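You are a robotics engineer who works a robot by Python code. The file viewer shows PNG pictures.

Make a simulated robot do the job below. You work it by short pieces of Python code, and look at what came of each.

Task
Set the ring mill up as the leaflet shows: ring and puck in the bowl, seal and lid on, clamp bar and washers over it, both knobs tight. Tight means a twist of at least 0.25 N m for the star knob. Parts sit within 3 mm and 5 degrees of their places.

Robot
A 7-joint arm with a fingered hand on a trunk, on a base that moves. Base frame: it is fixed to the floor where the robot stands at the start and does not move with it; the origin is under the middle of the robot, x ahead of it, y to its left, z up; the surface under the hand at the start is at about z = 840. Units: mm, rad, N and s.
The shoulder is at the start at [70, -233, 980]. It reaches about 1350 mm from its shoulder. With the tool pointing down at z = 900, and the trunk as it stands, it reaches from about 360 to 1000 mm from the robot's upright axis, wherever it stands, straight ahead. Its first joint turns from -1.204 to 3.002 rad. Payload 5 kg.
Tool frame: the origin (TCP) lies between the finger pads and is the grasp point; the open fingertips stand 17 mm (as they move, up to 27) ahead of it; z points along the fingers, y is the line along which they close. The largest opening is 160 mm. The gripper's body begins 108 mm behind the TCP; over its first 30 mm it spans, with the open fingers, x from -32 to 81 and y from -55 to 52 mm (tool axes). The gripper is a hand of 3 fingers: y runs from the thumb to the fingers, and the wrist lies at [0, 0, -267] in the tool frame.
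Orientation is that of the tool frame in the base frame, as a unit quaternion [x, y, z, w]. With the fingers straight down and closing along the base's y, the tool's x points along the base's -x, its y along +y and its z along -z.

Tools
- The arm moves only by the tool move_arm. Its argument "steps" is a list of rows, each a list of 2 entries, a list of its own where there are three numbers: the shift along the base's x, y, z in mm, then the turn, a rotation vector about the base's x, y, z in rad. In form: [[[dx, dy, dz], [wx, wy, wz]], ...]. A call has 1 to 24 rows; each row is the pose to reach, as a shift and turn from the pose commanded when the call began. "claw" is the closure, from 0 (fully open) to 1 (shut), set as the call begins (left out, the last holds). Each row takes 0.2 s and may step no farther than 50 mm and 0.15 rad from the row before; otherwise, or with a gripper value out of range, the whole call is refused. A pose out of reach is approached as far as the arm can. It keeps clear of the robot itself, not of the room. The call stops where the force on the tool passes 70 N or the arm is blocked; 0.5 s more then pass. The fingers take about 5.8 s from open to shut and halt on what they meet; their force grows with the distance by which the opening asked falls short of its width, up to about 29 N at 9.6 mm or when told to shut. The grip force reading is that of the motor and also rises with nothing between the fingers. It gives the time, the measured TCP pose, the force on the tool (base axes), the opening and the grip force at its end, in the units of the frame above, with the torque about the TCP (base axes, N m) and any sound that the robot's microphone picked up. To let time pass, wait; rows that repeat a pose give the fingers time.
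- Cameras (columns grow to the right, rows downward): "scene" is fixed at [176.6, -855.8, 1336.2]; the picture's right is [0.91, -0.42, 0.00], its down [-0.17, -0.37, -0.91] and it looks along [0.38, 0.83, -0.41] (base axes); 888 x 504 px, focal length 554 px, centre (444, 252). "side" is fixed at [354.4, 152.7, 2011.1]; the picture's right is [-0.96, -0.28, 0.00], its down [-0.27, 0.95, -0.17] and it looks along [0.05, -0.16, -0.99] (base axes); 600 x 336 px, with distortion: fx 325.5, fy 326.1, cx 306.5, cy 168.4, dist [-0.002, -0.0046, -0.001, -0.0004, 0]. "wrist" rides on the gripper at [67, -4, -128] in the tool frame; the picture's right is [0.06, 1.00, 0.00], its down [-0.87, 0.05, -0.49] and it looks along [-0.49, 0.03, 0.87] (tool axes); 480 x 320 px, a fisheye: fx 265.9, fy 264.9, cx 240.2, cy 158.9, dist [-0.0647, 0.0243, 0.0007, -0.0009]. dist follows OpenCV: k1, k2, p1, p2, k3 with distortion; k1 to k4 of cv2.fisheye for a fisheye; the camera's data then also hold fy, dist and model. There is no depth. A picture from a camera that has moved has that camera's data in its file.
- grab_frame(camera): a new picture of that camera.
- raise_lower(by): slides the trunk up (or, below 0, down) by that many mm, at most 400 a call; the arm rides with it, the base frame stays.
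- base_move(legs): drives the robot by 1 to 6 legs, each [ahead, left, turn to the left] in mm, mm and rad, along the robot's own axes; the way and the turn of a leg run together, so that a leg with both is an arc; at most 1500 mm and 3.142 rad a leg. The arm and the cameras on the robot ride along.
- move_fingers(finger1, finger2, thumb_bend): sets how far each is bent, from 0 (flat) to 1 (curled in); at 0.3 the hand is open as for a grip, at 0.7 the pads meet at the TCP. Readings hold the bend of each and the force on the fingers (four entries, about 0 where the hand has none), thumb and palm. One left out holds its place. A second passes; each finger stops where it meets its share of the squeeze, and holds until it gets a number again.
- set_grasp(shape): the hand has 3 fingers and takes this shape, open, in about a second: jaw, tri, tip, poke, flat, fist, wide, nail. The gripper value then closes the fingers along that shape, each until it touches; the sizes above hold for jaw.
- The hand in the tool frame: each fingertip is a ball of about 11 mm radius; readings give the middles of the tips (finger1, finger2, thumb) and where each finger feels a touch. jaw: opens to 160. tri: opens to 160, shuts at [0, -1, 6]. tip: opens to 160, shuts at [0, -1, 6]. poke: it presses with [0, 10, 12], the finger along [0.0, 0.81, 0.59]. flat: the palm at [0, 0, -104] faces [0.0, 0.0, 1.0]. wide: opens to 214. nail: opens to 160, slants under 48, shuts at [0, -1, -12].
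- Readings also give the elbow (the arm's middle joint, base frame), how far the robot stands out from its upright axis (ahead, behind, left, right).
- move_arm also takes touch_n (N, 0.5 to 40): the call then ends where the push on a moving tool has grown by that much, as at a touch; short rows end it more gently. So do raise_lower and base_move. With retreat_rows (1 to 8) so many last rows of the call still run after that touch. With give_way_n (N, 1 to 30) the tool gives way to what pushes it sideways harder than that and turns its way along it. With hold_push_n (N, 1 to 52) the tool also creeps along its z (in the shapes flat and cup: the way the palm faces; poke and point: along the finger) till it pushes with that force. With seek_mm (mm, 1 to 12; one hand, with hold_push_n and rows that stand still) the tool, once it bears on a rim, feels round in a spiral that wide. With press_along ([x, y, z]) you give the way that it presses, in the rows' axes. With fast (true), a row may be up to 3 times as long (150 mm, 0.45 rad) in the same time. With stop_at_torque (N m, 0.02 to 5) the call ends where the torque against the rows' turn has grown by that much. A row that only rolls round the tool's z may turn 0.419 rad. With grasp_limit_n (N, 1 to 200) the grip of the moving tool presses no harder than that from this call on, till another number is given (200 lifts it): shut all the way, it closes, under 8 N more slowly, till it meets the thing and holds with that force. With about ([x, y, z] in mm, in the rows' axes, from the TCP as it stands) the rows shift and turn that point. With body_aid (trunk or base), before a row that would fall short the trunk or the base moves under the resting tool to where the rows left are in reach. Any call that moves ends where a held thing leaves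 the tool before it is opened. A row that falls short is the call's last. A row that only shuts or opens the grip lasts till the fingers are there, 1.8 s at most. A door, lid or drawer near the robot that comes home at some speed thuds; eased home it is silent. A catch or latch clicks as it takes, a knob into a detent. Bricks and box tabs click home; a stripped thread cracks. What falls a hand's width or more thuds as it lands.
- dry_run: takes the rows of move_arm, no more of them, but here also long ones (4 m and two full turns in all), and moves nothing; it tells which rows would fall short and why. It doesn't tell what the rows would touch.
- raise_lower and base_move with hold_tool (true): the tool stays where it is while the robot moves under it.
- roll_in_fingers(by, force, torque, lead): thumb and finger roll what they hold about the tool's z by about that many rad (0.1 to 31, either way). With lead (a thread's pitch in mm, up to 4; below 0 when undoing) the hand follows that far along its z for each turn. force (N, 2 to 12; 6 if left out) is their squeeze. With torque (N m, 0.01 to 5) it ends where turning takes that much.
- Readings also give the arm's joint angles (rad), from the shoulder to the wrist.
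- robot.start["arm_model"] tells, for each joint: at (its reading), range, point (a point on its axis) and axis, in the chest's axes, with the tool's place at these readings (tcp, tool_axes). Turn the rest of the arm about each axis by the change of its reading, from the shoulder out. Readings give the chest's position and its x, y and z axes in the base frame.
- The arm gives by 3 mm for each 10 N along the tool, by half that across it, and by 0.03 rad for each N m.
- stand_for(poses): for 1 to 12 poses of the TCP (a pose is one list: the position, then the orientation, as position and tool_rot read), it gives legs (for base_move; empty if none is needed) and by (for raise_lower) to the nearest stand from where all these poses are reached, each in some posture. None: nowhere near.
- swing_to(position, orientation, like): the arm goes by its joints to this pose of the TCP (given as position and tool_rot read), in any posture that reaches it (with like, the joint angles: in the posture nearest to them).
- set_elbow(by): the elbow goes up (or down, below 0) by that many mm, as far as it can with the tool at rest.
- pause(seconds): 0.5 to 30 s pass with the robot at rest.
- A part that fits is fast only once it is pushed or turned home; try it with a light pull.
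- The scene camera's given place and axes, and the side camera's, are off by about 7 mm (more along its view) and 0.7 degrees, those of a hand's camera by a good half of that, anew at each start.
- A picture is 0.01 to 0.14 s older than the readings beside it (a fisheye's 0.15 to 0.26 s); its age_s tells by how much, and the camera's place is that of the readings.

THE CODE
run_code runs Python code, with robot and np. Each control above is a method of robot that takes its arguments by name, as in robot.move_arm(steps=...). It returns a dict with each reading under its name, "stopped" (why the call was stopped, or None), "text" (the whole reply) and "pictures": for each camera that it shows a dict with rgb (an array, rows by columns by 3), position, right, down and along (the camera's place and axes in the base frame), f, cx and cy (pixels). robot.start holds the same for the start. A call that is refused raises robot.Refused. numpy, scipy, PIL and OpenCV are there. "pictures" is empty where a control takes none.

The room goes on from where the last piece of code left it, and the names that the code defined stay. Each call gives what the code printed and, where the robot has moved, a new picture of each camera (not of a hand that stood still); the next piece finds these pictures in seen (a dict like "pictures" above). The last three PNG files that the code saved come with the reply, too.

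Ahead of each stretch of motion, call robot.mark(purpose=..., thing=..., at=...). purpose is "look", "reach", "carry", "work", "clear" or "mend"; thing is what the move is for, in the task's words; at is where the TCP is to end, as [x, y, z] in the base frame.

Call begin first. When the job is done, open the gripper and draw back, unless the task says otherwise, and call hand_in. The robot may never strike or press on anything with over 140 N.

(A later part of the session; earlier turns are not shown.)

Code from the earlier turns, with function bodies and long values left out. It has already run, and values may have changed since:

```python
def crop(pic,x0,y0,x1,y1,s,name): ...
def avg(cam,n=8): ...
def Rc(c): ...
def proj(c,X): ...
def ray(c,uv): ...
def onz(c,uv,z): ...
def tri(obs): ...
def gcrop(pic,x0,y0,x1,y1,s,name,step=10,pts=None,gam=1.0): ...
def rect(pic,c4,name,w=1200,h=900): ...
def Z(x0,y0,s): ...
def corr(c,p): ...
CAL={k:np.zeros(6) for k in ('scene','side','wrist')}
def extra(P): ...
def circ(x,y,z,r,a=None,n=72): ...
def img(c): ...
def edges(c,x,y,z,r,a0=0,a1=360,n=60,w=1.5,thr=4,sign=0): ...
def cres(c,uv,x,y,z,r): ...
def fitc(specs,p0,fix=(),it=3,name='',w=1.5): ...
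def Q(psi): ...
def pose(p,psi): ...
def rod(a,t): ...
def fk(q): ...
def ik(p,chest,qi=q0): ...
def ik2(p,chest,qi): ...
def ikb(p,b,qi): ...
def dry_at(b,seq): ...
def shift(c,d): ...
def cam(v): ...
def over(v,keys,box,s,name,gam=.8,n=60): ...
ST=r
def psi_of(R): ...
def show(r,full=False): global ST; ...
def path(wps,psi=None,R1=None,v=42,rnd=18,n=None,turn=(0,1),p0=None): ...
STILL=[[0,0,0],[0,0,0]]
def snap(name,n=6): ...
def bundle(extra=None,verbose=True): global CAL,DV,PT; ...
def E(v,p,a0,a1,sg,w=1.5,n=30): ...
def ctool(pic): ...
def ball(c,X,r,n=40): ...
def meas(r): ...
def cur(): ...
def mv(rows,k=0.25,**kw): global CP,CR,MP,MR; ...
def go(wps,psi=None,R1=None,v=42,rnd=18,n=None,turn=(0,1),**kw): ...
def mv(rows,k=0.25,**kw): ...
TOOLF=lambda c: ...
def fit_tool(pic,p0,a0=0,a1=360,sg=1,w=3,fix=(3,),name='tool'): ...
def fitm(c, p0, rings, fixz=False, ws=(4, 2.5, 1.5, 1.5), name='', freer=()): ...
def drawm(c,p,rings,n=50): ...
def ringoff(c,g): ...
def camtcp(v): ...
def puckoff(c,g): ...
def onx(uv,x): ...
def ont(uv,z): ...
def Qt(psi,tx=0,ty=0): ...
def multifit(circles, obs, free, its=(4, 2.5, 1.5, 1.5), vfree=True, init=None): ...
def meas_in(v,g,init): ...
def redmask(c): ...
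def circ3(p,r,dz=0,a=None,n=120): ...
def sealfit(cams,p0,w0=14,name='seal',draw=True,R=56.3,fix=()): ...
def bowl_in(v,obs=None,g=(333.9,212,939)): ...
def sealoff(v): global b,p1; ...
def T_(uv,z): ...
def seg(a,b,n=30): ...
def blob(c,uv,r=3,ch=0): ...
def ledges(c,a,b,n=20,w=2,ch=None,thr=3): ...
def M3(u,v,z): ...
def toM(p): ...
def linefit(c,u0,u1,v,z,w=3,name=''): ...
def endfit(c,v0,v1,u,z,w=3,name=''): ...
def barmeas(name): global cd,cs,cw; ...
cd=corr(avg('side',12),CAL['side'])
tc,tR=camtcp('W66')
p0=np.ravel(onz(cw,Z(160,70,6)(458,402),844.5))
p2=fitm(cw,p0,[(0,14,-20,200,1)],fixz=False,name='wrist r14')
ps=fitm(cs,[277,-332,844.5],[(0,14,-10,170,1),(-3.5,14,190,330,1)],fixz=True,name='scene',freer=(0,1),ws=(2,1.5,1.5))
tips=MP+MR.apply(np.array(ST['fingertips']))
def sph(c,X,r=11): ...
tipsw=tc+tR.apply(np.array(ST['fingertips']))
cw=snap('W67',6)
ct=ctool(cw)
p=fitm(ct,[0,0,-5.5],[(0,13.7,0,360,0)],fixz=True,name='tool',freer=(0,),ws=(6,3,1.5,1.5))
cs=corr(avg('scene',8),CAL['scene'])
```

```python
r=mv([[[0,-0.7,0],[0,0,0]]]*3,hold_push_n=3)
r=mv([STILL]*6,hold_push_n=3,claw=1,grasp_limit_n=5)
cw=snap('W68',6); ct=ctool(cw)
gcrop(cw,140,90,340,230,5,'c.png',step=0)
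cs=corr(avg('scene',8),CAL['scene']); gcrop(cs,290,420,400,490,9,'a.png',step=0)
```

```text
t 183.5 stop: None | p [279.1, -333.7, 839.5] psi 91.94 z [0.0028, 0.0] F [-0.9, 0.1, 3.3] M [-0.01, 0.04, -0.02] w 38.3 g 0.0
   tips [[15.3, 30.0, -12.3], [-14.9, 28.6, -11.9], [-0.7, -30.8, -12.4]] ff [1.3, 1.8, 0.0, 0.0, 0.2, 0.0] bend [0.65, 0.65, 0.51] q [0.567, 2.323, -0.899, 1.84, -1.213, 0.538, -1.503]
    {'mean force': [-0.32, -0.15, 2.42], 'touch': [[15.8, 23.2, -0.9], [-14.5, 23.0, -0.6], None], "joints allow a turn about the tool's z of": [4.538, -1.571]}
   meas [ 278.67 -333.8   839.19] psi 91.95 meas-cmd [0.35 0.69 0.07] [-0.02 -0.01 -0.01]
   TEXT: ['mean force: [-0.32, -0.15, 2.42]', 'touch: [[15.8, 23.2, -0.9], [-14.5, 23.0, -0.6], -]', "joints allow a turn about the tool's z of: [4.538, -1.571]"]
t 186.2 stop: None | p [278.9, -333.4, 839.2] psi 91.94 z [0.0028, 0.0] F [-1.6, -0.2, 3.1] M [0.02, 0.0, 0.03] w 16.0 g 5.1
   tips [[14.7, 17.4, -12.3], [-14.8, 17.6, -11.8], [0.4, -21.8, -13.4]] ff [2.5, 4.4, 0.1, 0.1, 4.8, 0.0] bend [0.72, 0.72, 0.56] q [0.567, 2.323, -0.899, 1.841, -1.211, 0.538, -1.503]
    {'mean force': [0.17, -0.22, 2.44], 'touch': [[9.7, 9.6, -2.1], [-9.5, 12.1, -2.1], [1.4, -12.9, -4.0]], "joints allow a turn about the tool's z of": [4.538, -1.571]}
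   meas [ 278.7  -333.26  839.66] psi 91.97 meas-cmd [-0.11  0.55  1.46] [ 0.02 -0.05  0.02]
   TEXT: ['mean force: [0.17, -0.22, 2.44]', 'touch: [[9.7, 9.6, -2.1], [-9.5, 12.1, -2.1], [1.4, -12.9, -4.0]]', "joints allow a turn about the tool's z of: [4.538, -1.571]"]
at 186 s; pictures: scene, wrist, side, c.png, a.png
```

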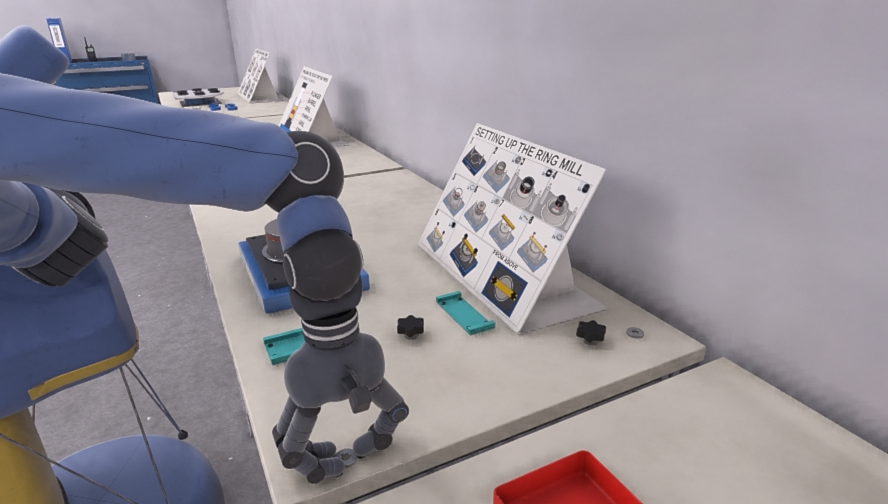

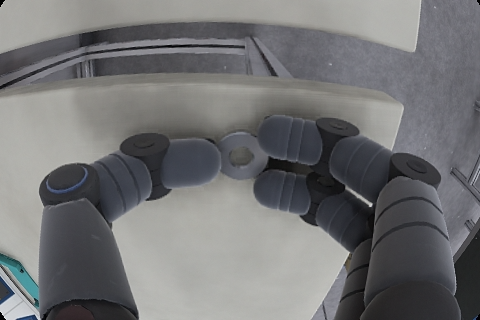

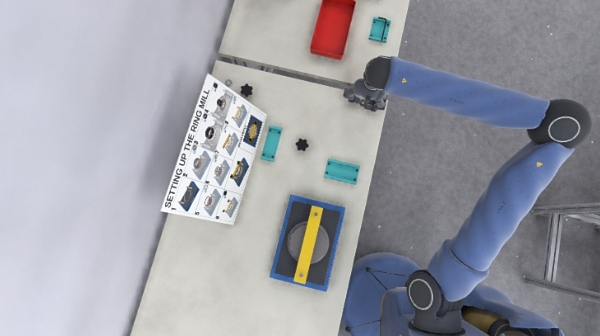

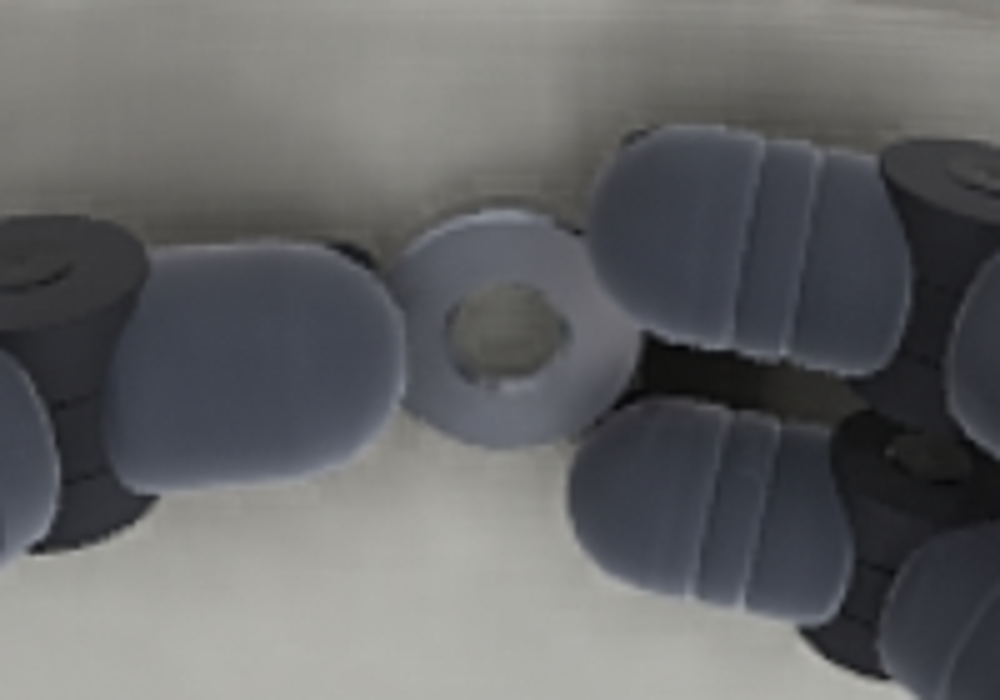

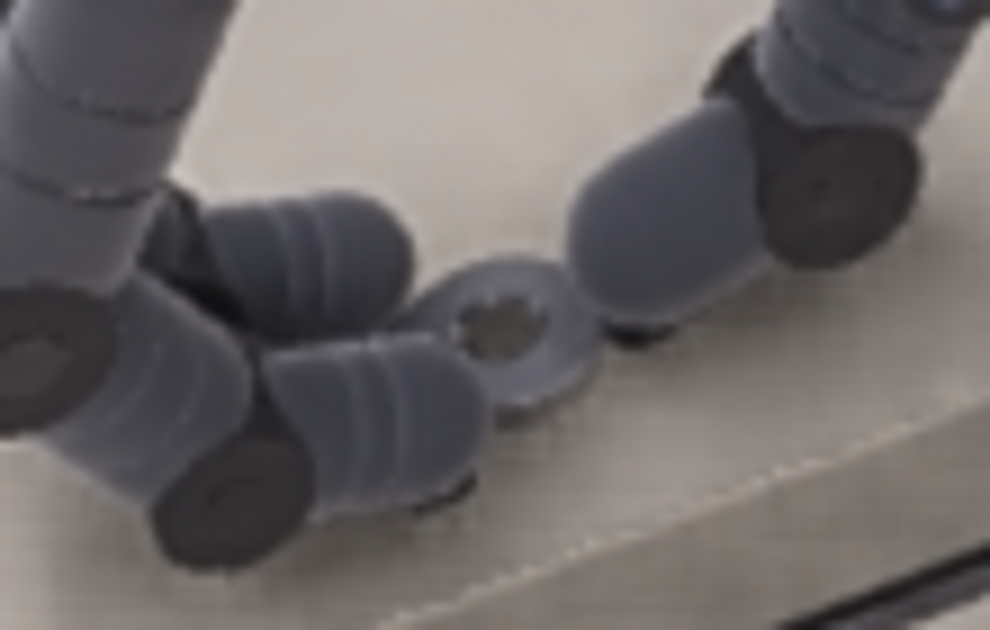

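```python
robot.mark(purpose='carry',thing='washer',at=[330,306,978])
r=mv([[[0,0,z],[0,0,0]] for z in (3,8,15)])
cw=snap('W69',6); ct=ctool(cw)
gcrop(cw,140,90,340,230,5,'c.png',step=0)
cs=corr(avg('scene',8),CAL['scene']); gcrop(cs,290,410,400,480,9,'a.png',step=0)
```

```text
t 187.1 stop: None | p [278.0, -334.6, 852.6] psi 91.94 z [0.0028, 0.0] F [-0.1, 0.1, -0.3] M [0.0, 0.03, 0.02] w 15.5 g 4.8
   tips [[14.7, 17.4, -12.3], [-15.1, 16.4, -11.7], [0.4, -21.8, -13.4]] ff [2.1, 2.4, 0.0, 0.1, 3.7, 0.0] bend [0.72, 0.72, 0.56] q [0.559, 2.337, -0.881, 1.836, -1.223, 0.555, -1.51]
    {'touch': [[9.6, 9.1, -1.8], [-8.7, 9.5, -2.2], [0.9, -12.6, -3.4]], "joints allow a turn about the tool's z of": [4.538, -1.571]}
   meas [ 278.58 -333.92  852.2 ] psi 91.92 meas-cmd [-0.36 -0.69 -1.53] [-0.1   0.04 -0.05]
at 187 s; pictures: scene, wrist, side, c.png, a.png
```

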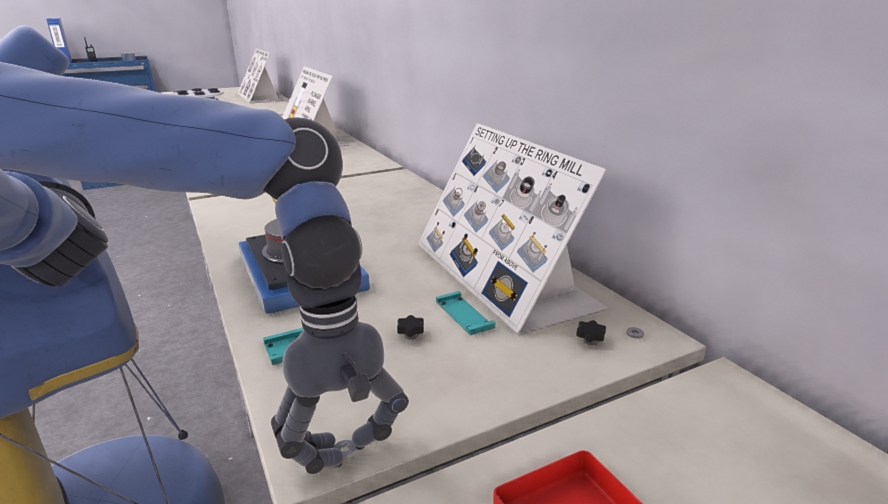

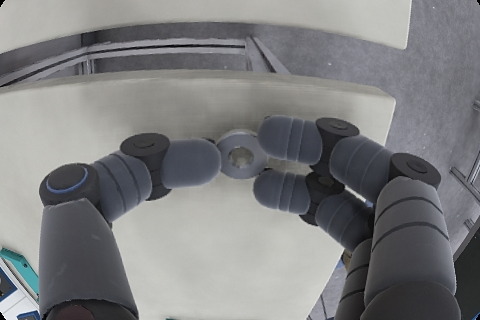

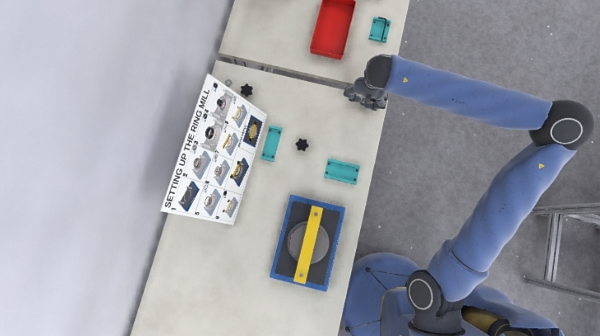

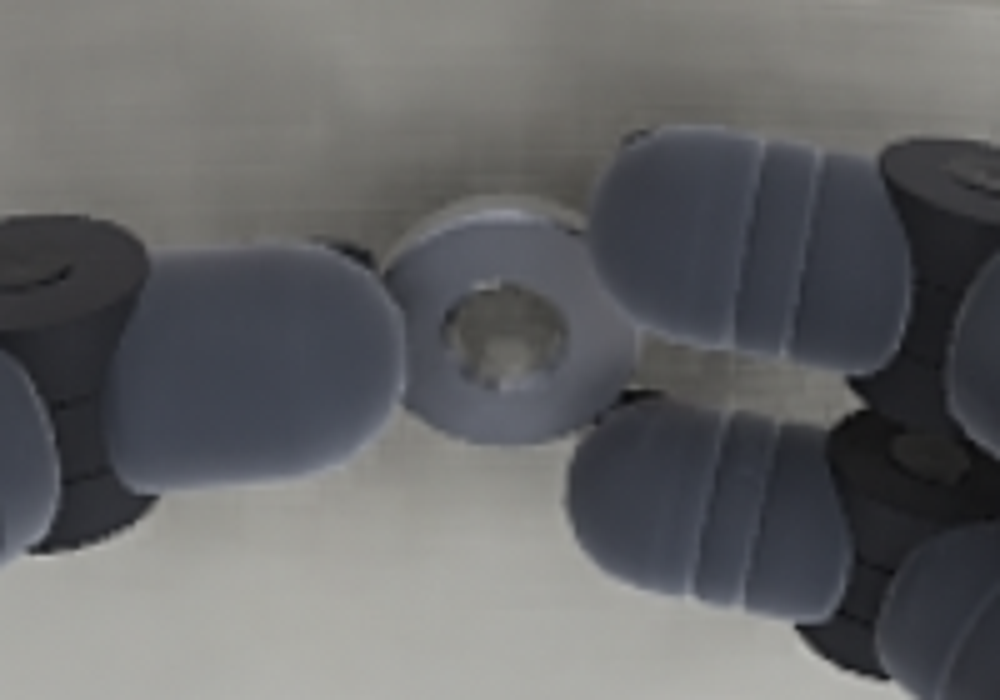

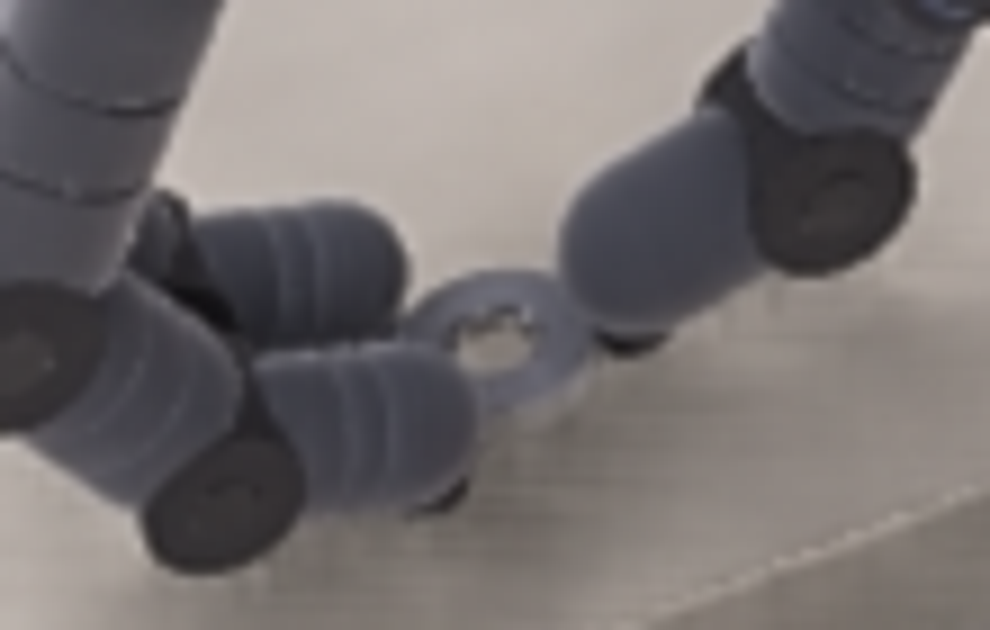

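```python
CP=MP.copy()
r=go([[285,-325,900],[335,40,1025],[331,290,1022],[330.5,306.4,1012],[330.5,306.4,997]],psi=92,v=38)
cw=snap('W70',8); ct=ctool(cw)
gcrop(cw,140,60,340,230,5,'c.png',step=0)
cs=corr(avg('scene',10),CAL['scene']); gcrop(cs,255,165,315,215,14,'a.png',step=0)
```

```text
t 191.6 stop: None | p [330.0, 303.7, 998.1] psi 91.78 z [-0.0042, -0.0015] F [0.8, -0.6, 0.1] M [0.01, 0.04, 0.06] w 14.3 g 5.3
   tips [[15.3, 14.9, -11.9], [-15.1, 15.8, -12.2], [0.0, -22.7, -12.2]] ff [1.8, 2.4, 0.0, 0.1, 3.7, 0.1] bend [0.73, 0.72, 0.56] q [-0.12, 2.414, 0.691, 2.313, -1.166, 0.876, -0.056]
    {'touch': [[9.6, 8.1, -2.2], [-9.9, 8.8, -2.0], [0.3, -14.5, -2.5]], "joints allow a turn about the tool's z of": [2.967, -2.967]}
   meas [330.05 303.21 998.03] psi 91.86 meas-cmd [-0.45 -3.19  1.03] [-0.16  0.24 -0.14]
at 192 s; pictures: scene, wrist, side, c.png, a.png
```

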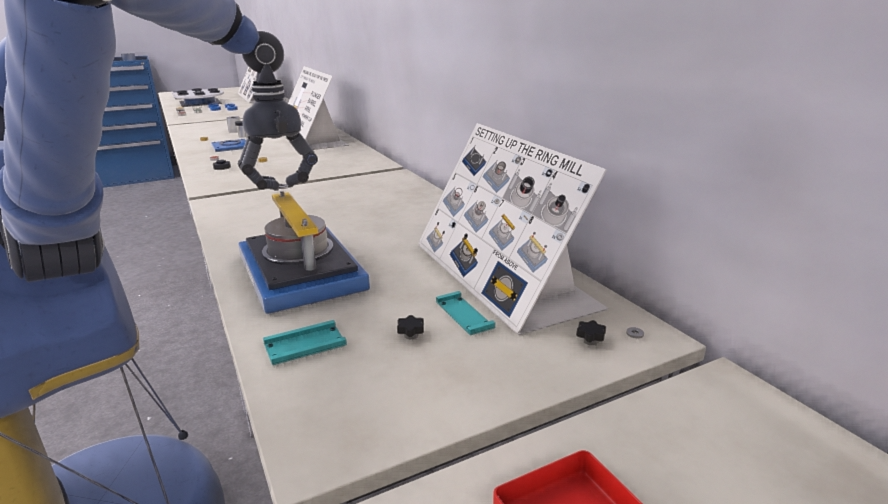

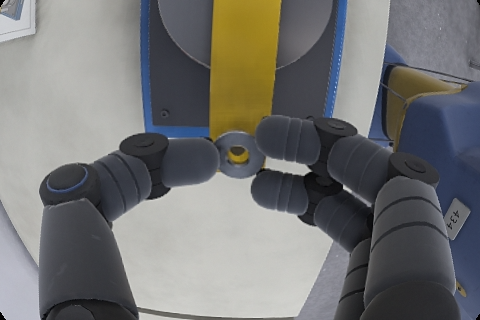

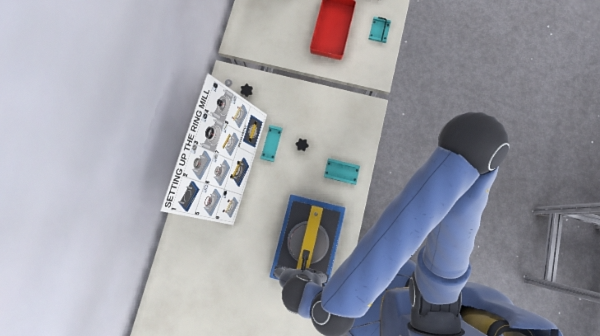

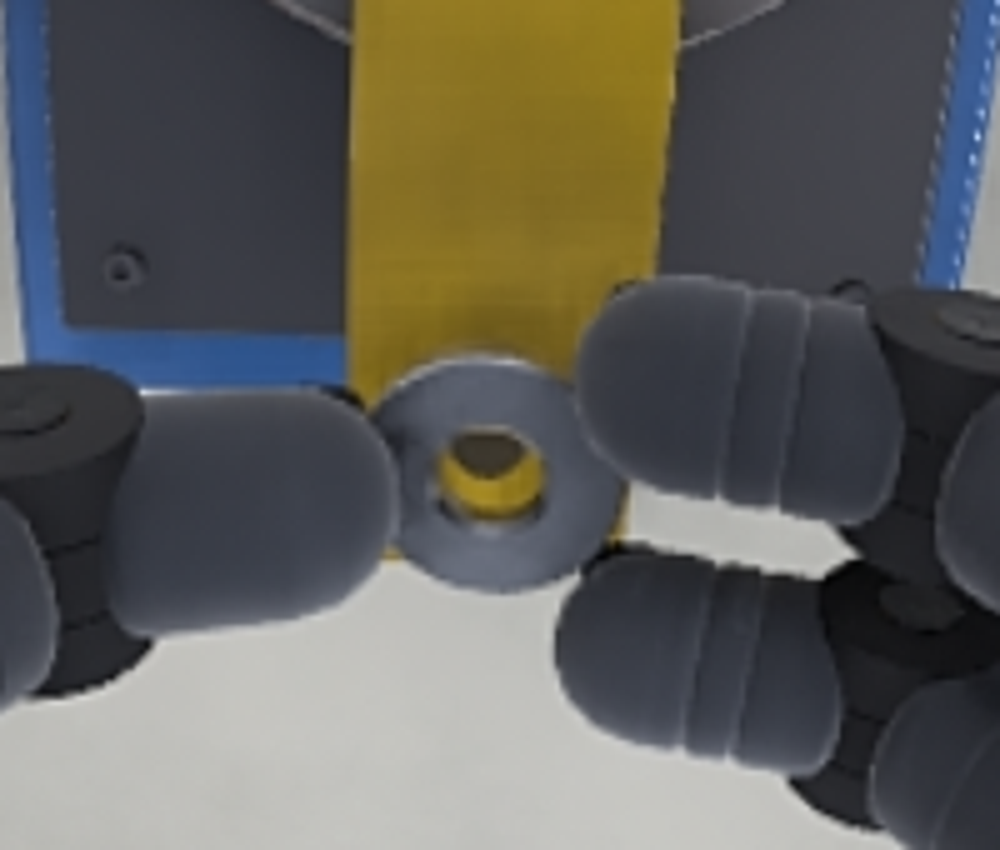

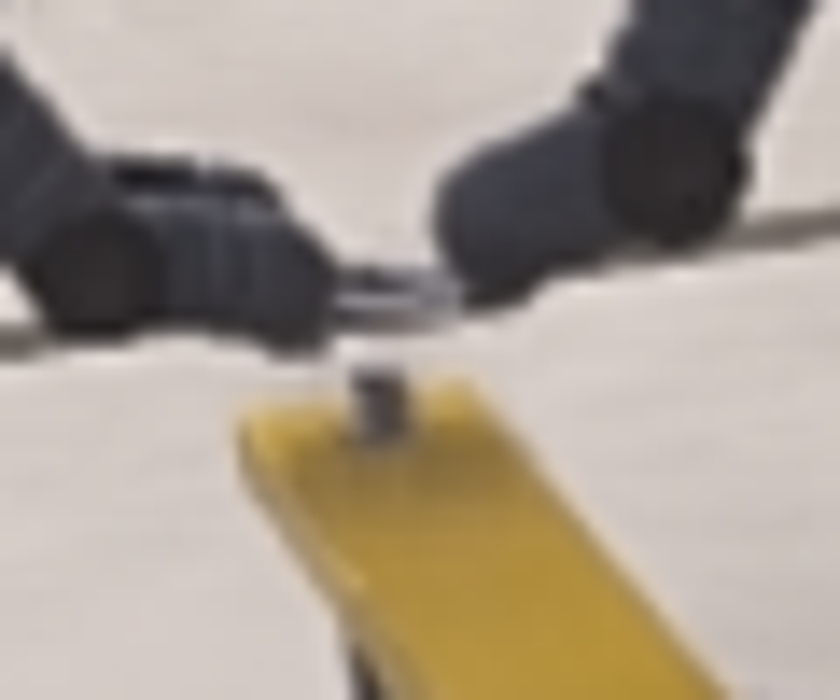

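```python
zs=MP[2]-989.5
pw=fitm(ct,ont(Z(140,60,5)(492,478),-4.3),[(0,13.7,140,225,0),(0,6.5,100,260,0),(0,6.5,-40,40,0)],fixz=True,name='washer',freer=(),ws=(2,1.5,1.5))
p0=ont(Z(140,60,5)(489,477),zs)+[4,0,0]
pst=fitm(ct,p0,[(0,4.1,110,250,1)],fixz=True,name='stud',freer=(),ws=(1.5,1.5))
print(pw,pst,p0)
dz=MR.inv().apply([0,0,-1.]); off=pst[:3]-(pw[:3]+dz*(zs+4.3)); print('tool off',off,'base',MR.apply(off))
print('stud base',MP+MR.apply(pst[:3]))
gcrop(cw,205,120,275,190,12,'c.png',step=0,pts=np.vstack([proj(ct,circ(*pw[:3],13.7)),proj(ct,circ(*pw[:3],6.5)),proj(ct,circ(*pst[:3],4.1))]))
```

```text
washer [-0.93 -0.63 -4.3  13.7   6.5   6.5 ] n [21, 26, 15] med 0.28
stud [-3.32 -1.27  8.53  4.1 ] n [35] med 0.19
[-0.93 -0.63 -4.3  13.7   6.5   6.5 ] [-3.32 -1.27  8.53  4.1 ] [-3.14 -0.96  8.53]
tool off [-2.36 -0.59  0.  ] base [ 0.51  2.38 -0.01]
stud base [331.18 306.55 989.49]
at 192 s; pictures: c.png
```

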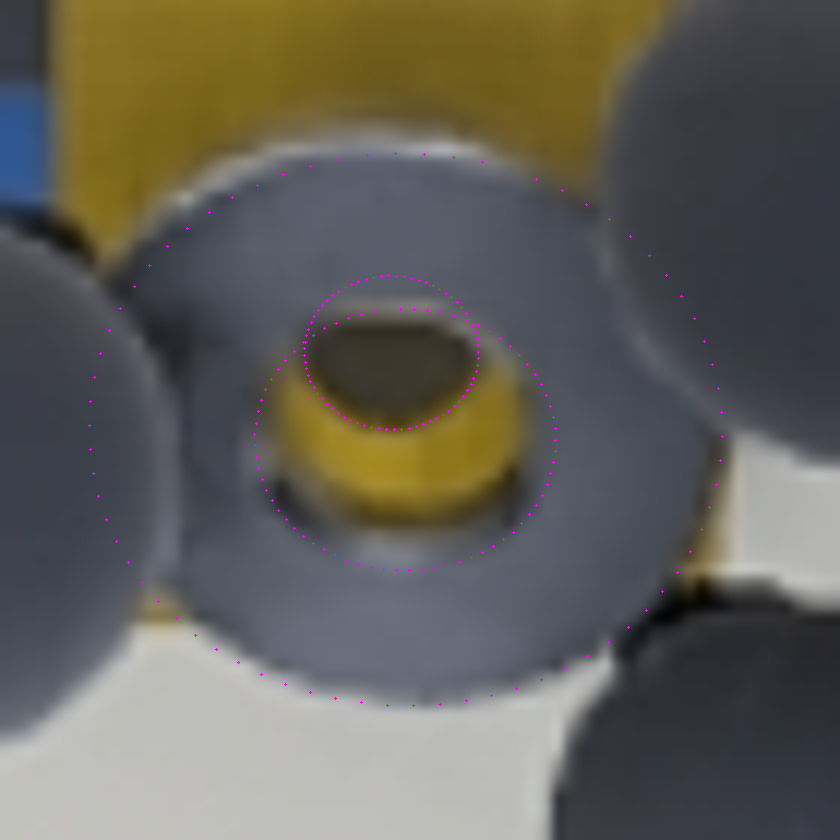

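```python
CP=MP.copy()
d=np.array([0.0,2.7,0])
rows=[[(d+[0,0,-z]).tolist(),[0,0,0]] for z in (3,6,8,10,12,15,18,20,21.5)]
r=mv(rows,touch_n=2)
cw=snap('W71',6); ct=ctool(cw)
gcrop(cw,170,100,310,210,6,'c.png',step=0)
cs=corr(avg('scene',10),CAL['scene']); gcrop(cs,255,165,315,215,14,'a.png',step=0)
```

```text
t 194.1 stop: stopped in row 9: the force on the tool changed by as much as was asked; the commanded pose now lies on the row's line, as far along as the tool got | p [331.2, 308.6, 979.1] psi 91.78 z [-0.0057, -0.0001] F [0.9, -0.6, -0.2] M [-0.07, 0.01, 0.03] w 12.9 g 4.1
   tips [[14.4, 16.5, -12.0], [-14.8, 14.5, -11.8], [0.8, -20.9, -12.5]] ff [2.4, 1.5, 0.0, 0.0, 3.3, 0.1] bend [0.72, 0.72, 0.56] q [-0.148, 2.407, 0.693, 2.335, -1.134, 0.841, -0.017]
    {'touch': [[9.6, 9.4, -6.4], [-9.3, 7.6, -6.0], [0.5, -13.3, -2.0]], "joints allow a turn about the tool's z of": [2.967, -2.967], 'stopped in row 9': "the force on the tool changed by as much as was asked; the commanded pose now lies on the row's line, as far along as the tool got"}
   meas [331.12 308.85 979.45] psi 91.88 meas-cmd [1.07 2.94 2.92] [ 0.03  0.16 -0.09]
   TEXT: ['touch: [[9.6, 9.4, -6.4], [-9.3, 7.6, -6.0], [0.5, -13.3, -2.0]]', "joints allow a turn about the tool's z of: [2.967, -2.967]", "stopped in row 9: the force on the tool changed by as much as was asked; the commanded pose now lies on the row's line, as far along as the tool got"]
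at 194 s; pictures: scene, wrist, side, c.png, a.png
```

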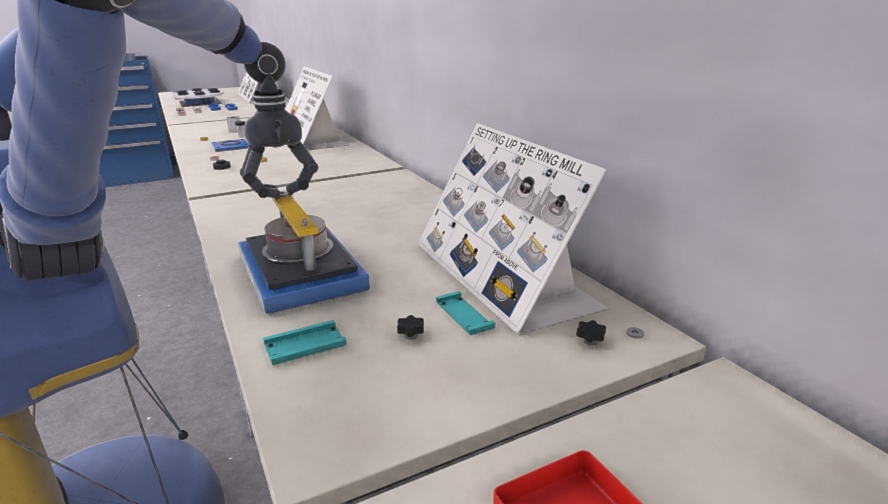

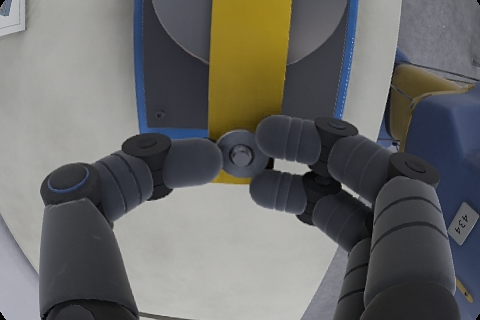

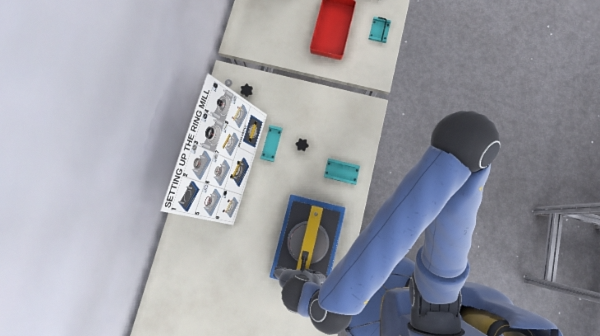

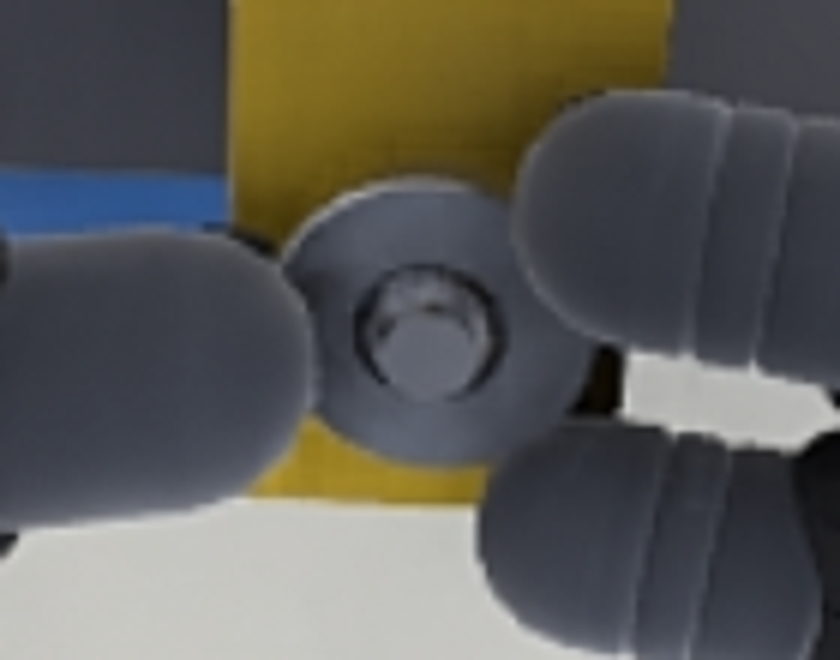

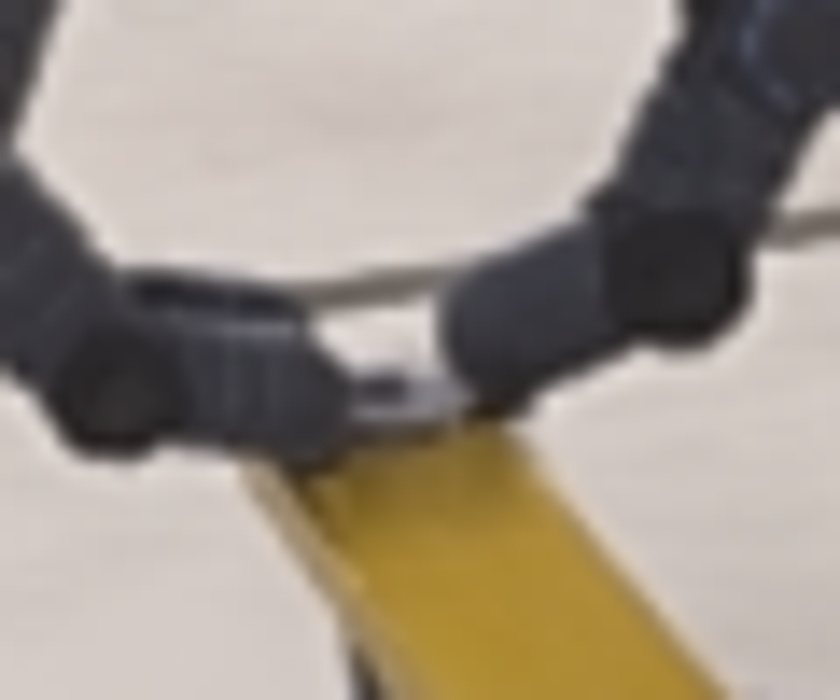

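```python
robot.mark(purpose='clear',thing='washer',at=[335,295,1020])
CP=MP.copy()
r=mv([[[0,-0.7,0],[0,0,0]]]*3+[[[0,-1,4],[0,0,0]],[[1,-2,16],[0,0,0]],[[4,-6,30],[0,0,0]]],claw=1-38/160)
cw=snap('W72',6); ct=ctool(cw)
gcrop(cw,170,70,310,180,6,'c.png',step=0)
cs=corr(avg('scene',10),CAL['scene']); gcrop(cs,255,165,315,215,14,'a.png',step=0)
```

```text
t 196.9 stop: None | p [334.4, 301.0, 1008.3] psi 91.78 z [-0.0057, -0.0001] F [-0.4, 0.3, 0.3] M [0.02, 0.04, 0.01] w 35.9 g 0.1
   tips [[15.0, 28.7, -11.2], [-14.3, 28.7, -12.0], [-0.1, -30.3, -13.0]] ff [0.1, 0.0, 0.0, 0.0, 0.1, 0.1] bend [0.65, 0.65, 0.5] q [-0.108, 2.423, 0.679, 2.29, -1.171, 0.894, -0.08]
    {"joints allow a turn about the tool's z of": [2.967, -2.793]}
   meas [ 334.35  301.72 1008.97] psi 91.89 meas-cmd [-0.77 -1.13 -0.49] [0.05 0.02 0.02]
at 197 s; pictures: scene, wrist, side, c.png, a.png
```

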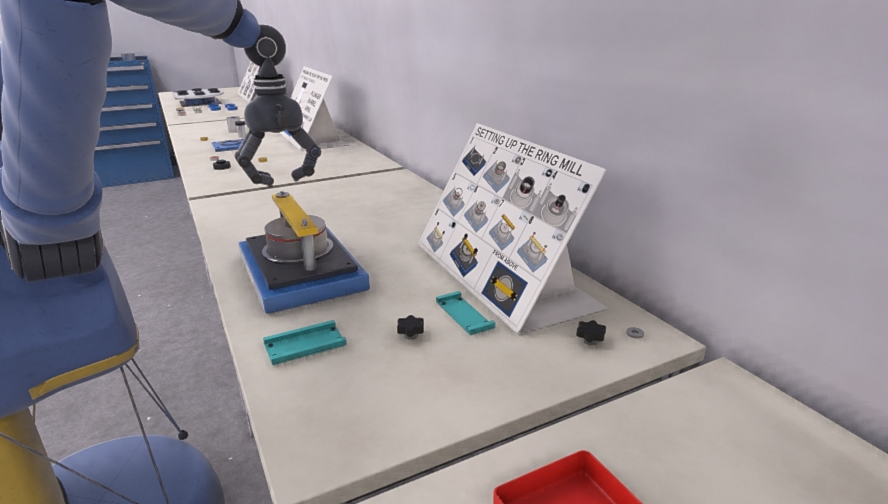

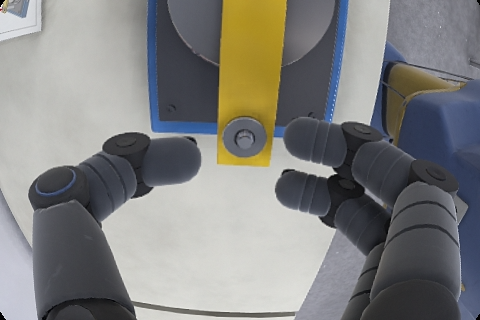

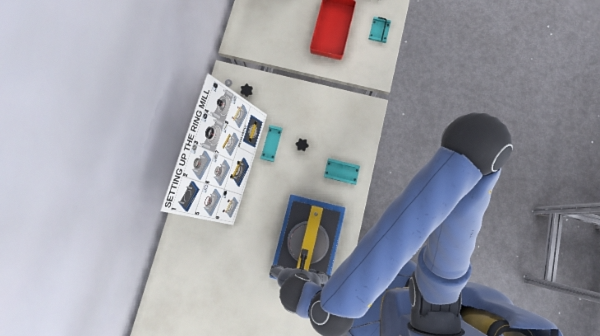

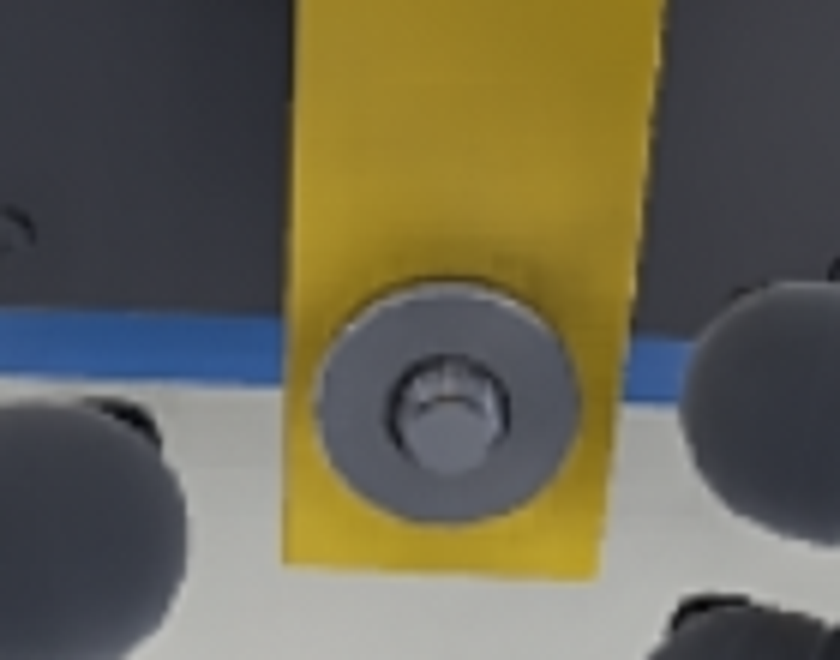

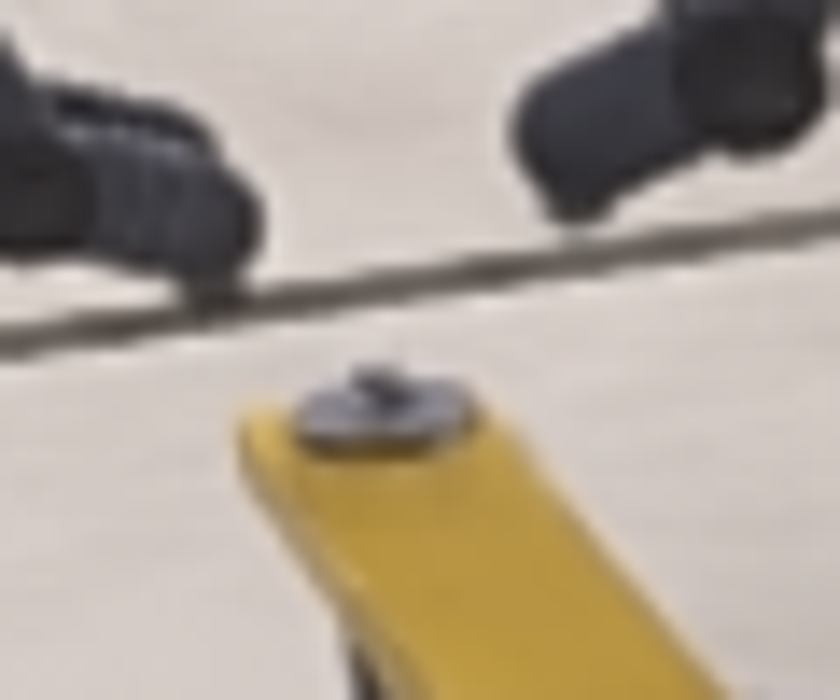

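```python
p=fitm(cw,np.ravel(onz(cw,Z(170,70,6)(448,403),982)),[(0,13.7,-20,200,0)],fixz=False,name='washer L')
p=fitm(cw,np.ravel(onz(cw,Z(170,70,6)(448,403),982)),[(0,13.7,-20,200,0)],fixz=True,name='washer L',freer=(0,))
p=fitm(cs,[330,306,982],[(0,13.7,20,160,0),(-4,13.7,200,340,0)],fixz=True,name='washer L scene',ws=(1.5,1.5))
gcrop(cs,480,150,720,380,4.5,'a.png',step=20)
gcrop(cd,190,40,300,150,8,'b.png',step=0)
```

```text
washer L [331.2  305.57 985.84  13.7 ] n [53] med 0.12
washer L [330.96 307.37 982.    14.06] n [53] med 0.12
washer L scene [330.76 309.61 982.    13.7   13.7 ] n [34, 25] med 0.13
at 197 s; pictures: a.png, b.png
```

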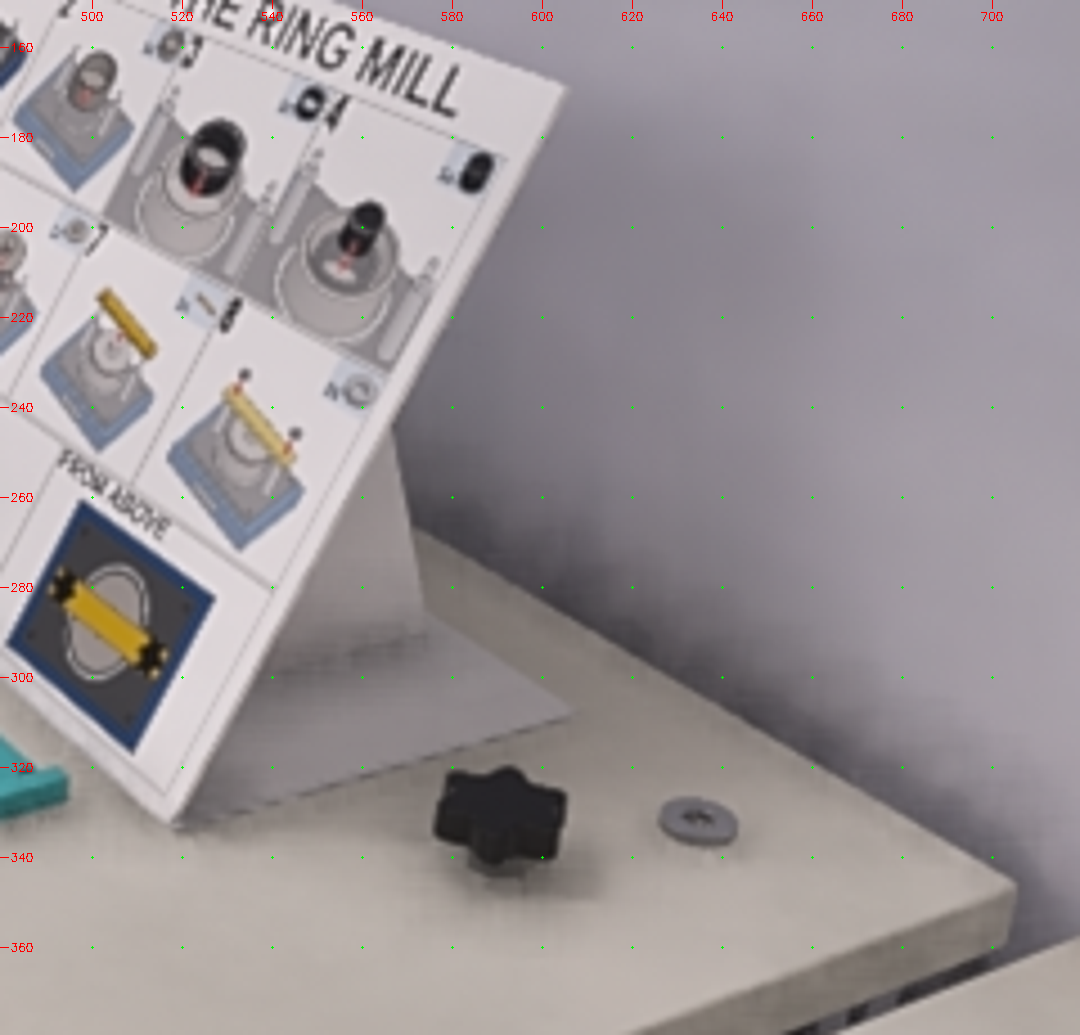

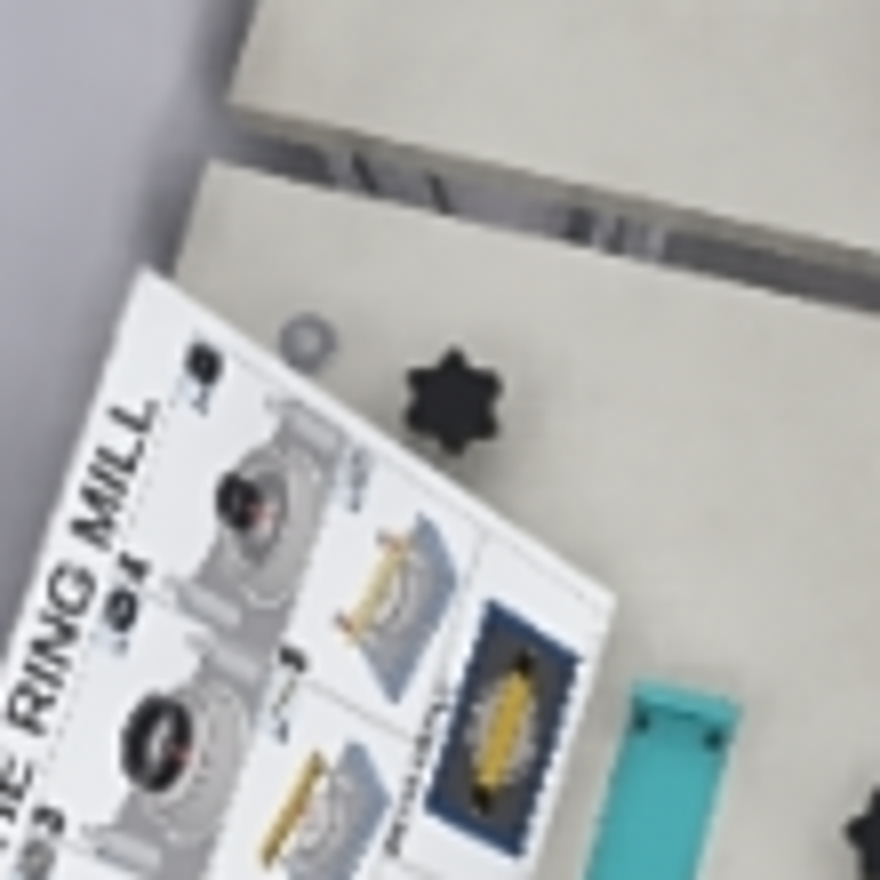

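```python
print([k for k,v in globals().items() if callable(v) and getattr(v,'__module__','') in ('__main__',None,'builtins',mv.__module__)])
AM=robot.start['arm_model']; print(AM)
```

```text
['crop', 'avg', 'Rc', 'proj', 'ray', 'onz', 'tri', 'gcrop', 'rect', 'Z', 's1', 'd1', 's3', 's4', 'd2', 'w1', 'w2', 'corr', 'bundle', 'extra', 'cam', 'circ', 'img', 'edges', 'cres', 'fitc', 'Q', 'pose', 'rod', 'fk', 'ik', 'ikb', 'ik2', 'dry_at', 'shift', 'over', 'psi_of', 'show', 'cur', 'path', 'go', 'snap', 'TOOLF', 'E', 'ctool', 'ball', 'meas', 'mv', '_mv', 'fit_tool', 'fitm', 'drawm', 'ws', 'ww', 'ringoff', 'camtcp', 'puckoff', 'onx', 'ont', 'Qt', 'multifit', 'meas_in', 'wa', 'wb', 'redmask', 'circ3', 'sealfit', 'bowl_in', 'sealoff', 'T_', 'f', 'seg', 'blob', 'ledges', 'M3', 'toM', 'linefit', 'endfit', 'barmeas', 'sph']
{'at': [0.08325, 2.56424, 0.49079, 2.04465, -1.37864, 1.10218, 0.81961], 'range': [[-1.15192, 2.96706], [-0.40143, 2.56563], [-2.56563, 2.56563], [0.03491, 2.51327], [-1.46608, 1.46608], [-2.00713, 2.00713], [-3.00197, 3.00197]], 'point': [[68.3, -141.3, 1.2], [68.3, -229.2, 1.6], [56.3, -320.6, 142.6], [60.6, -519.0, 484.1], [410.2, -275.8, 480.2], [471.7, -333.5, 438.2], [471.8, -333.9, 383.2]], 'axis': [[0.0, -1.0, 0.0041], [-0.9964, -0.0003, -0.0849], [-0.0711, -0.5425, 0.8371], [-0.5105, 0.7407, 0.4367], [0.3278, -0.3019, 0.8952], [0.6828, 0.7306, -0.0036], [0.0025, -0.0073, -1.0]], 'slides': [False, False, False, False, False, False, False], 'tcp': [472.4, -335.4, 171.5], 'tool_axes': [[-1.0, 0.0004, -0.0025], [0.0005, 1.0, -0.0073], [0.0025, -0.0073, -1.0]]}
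at 197 s; pictures: none, as the robot has not moved
```

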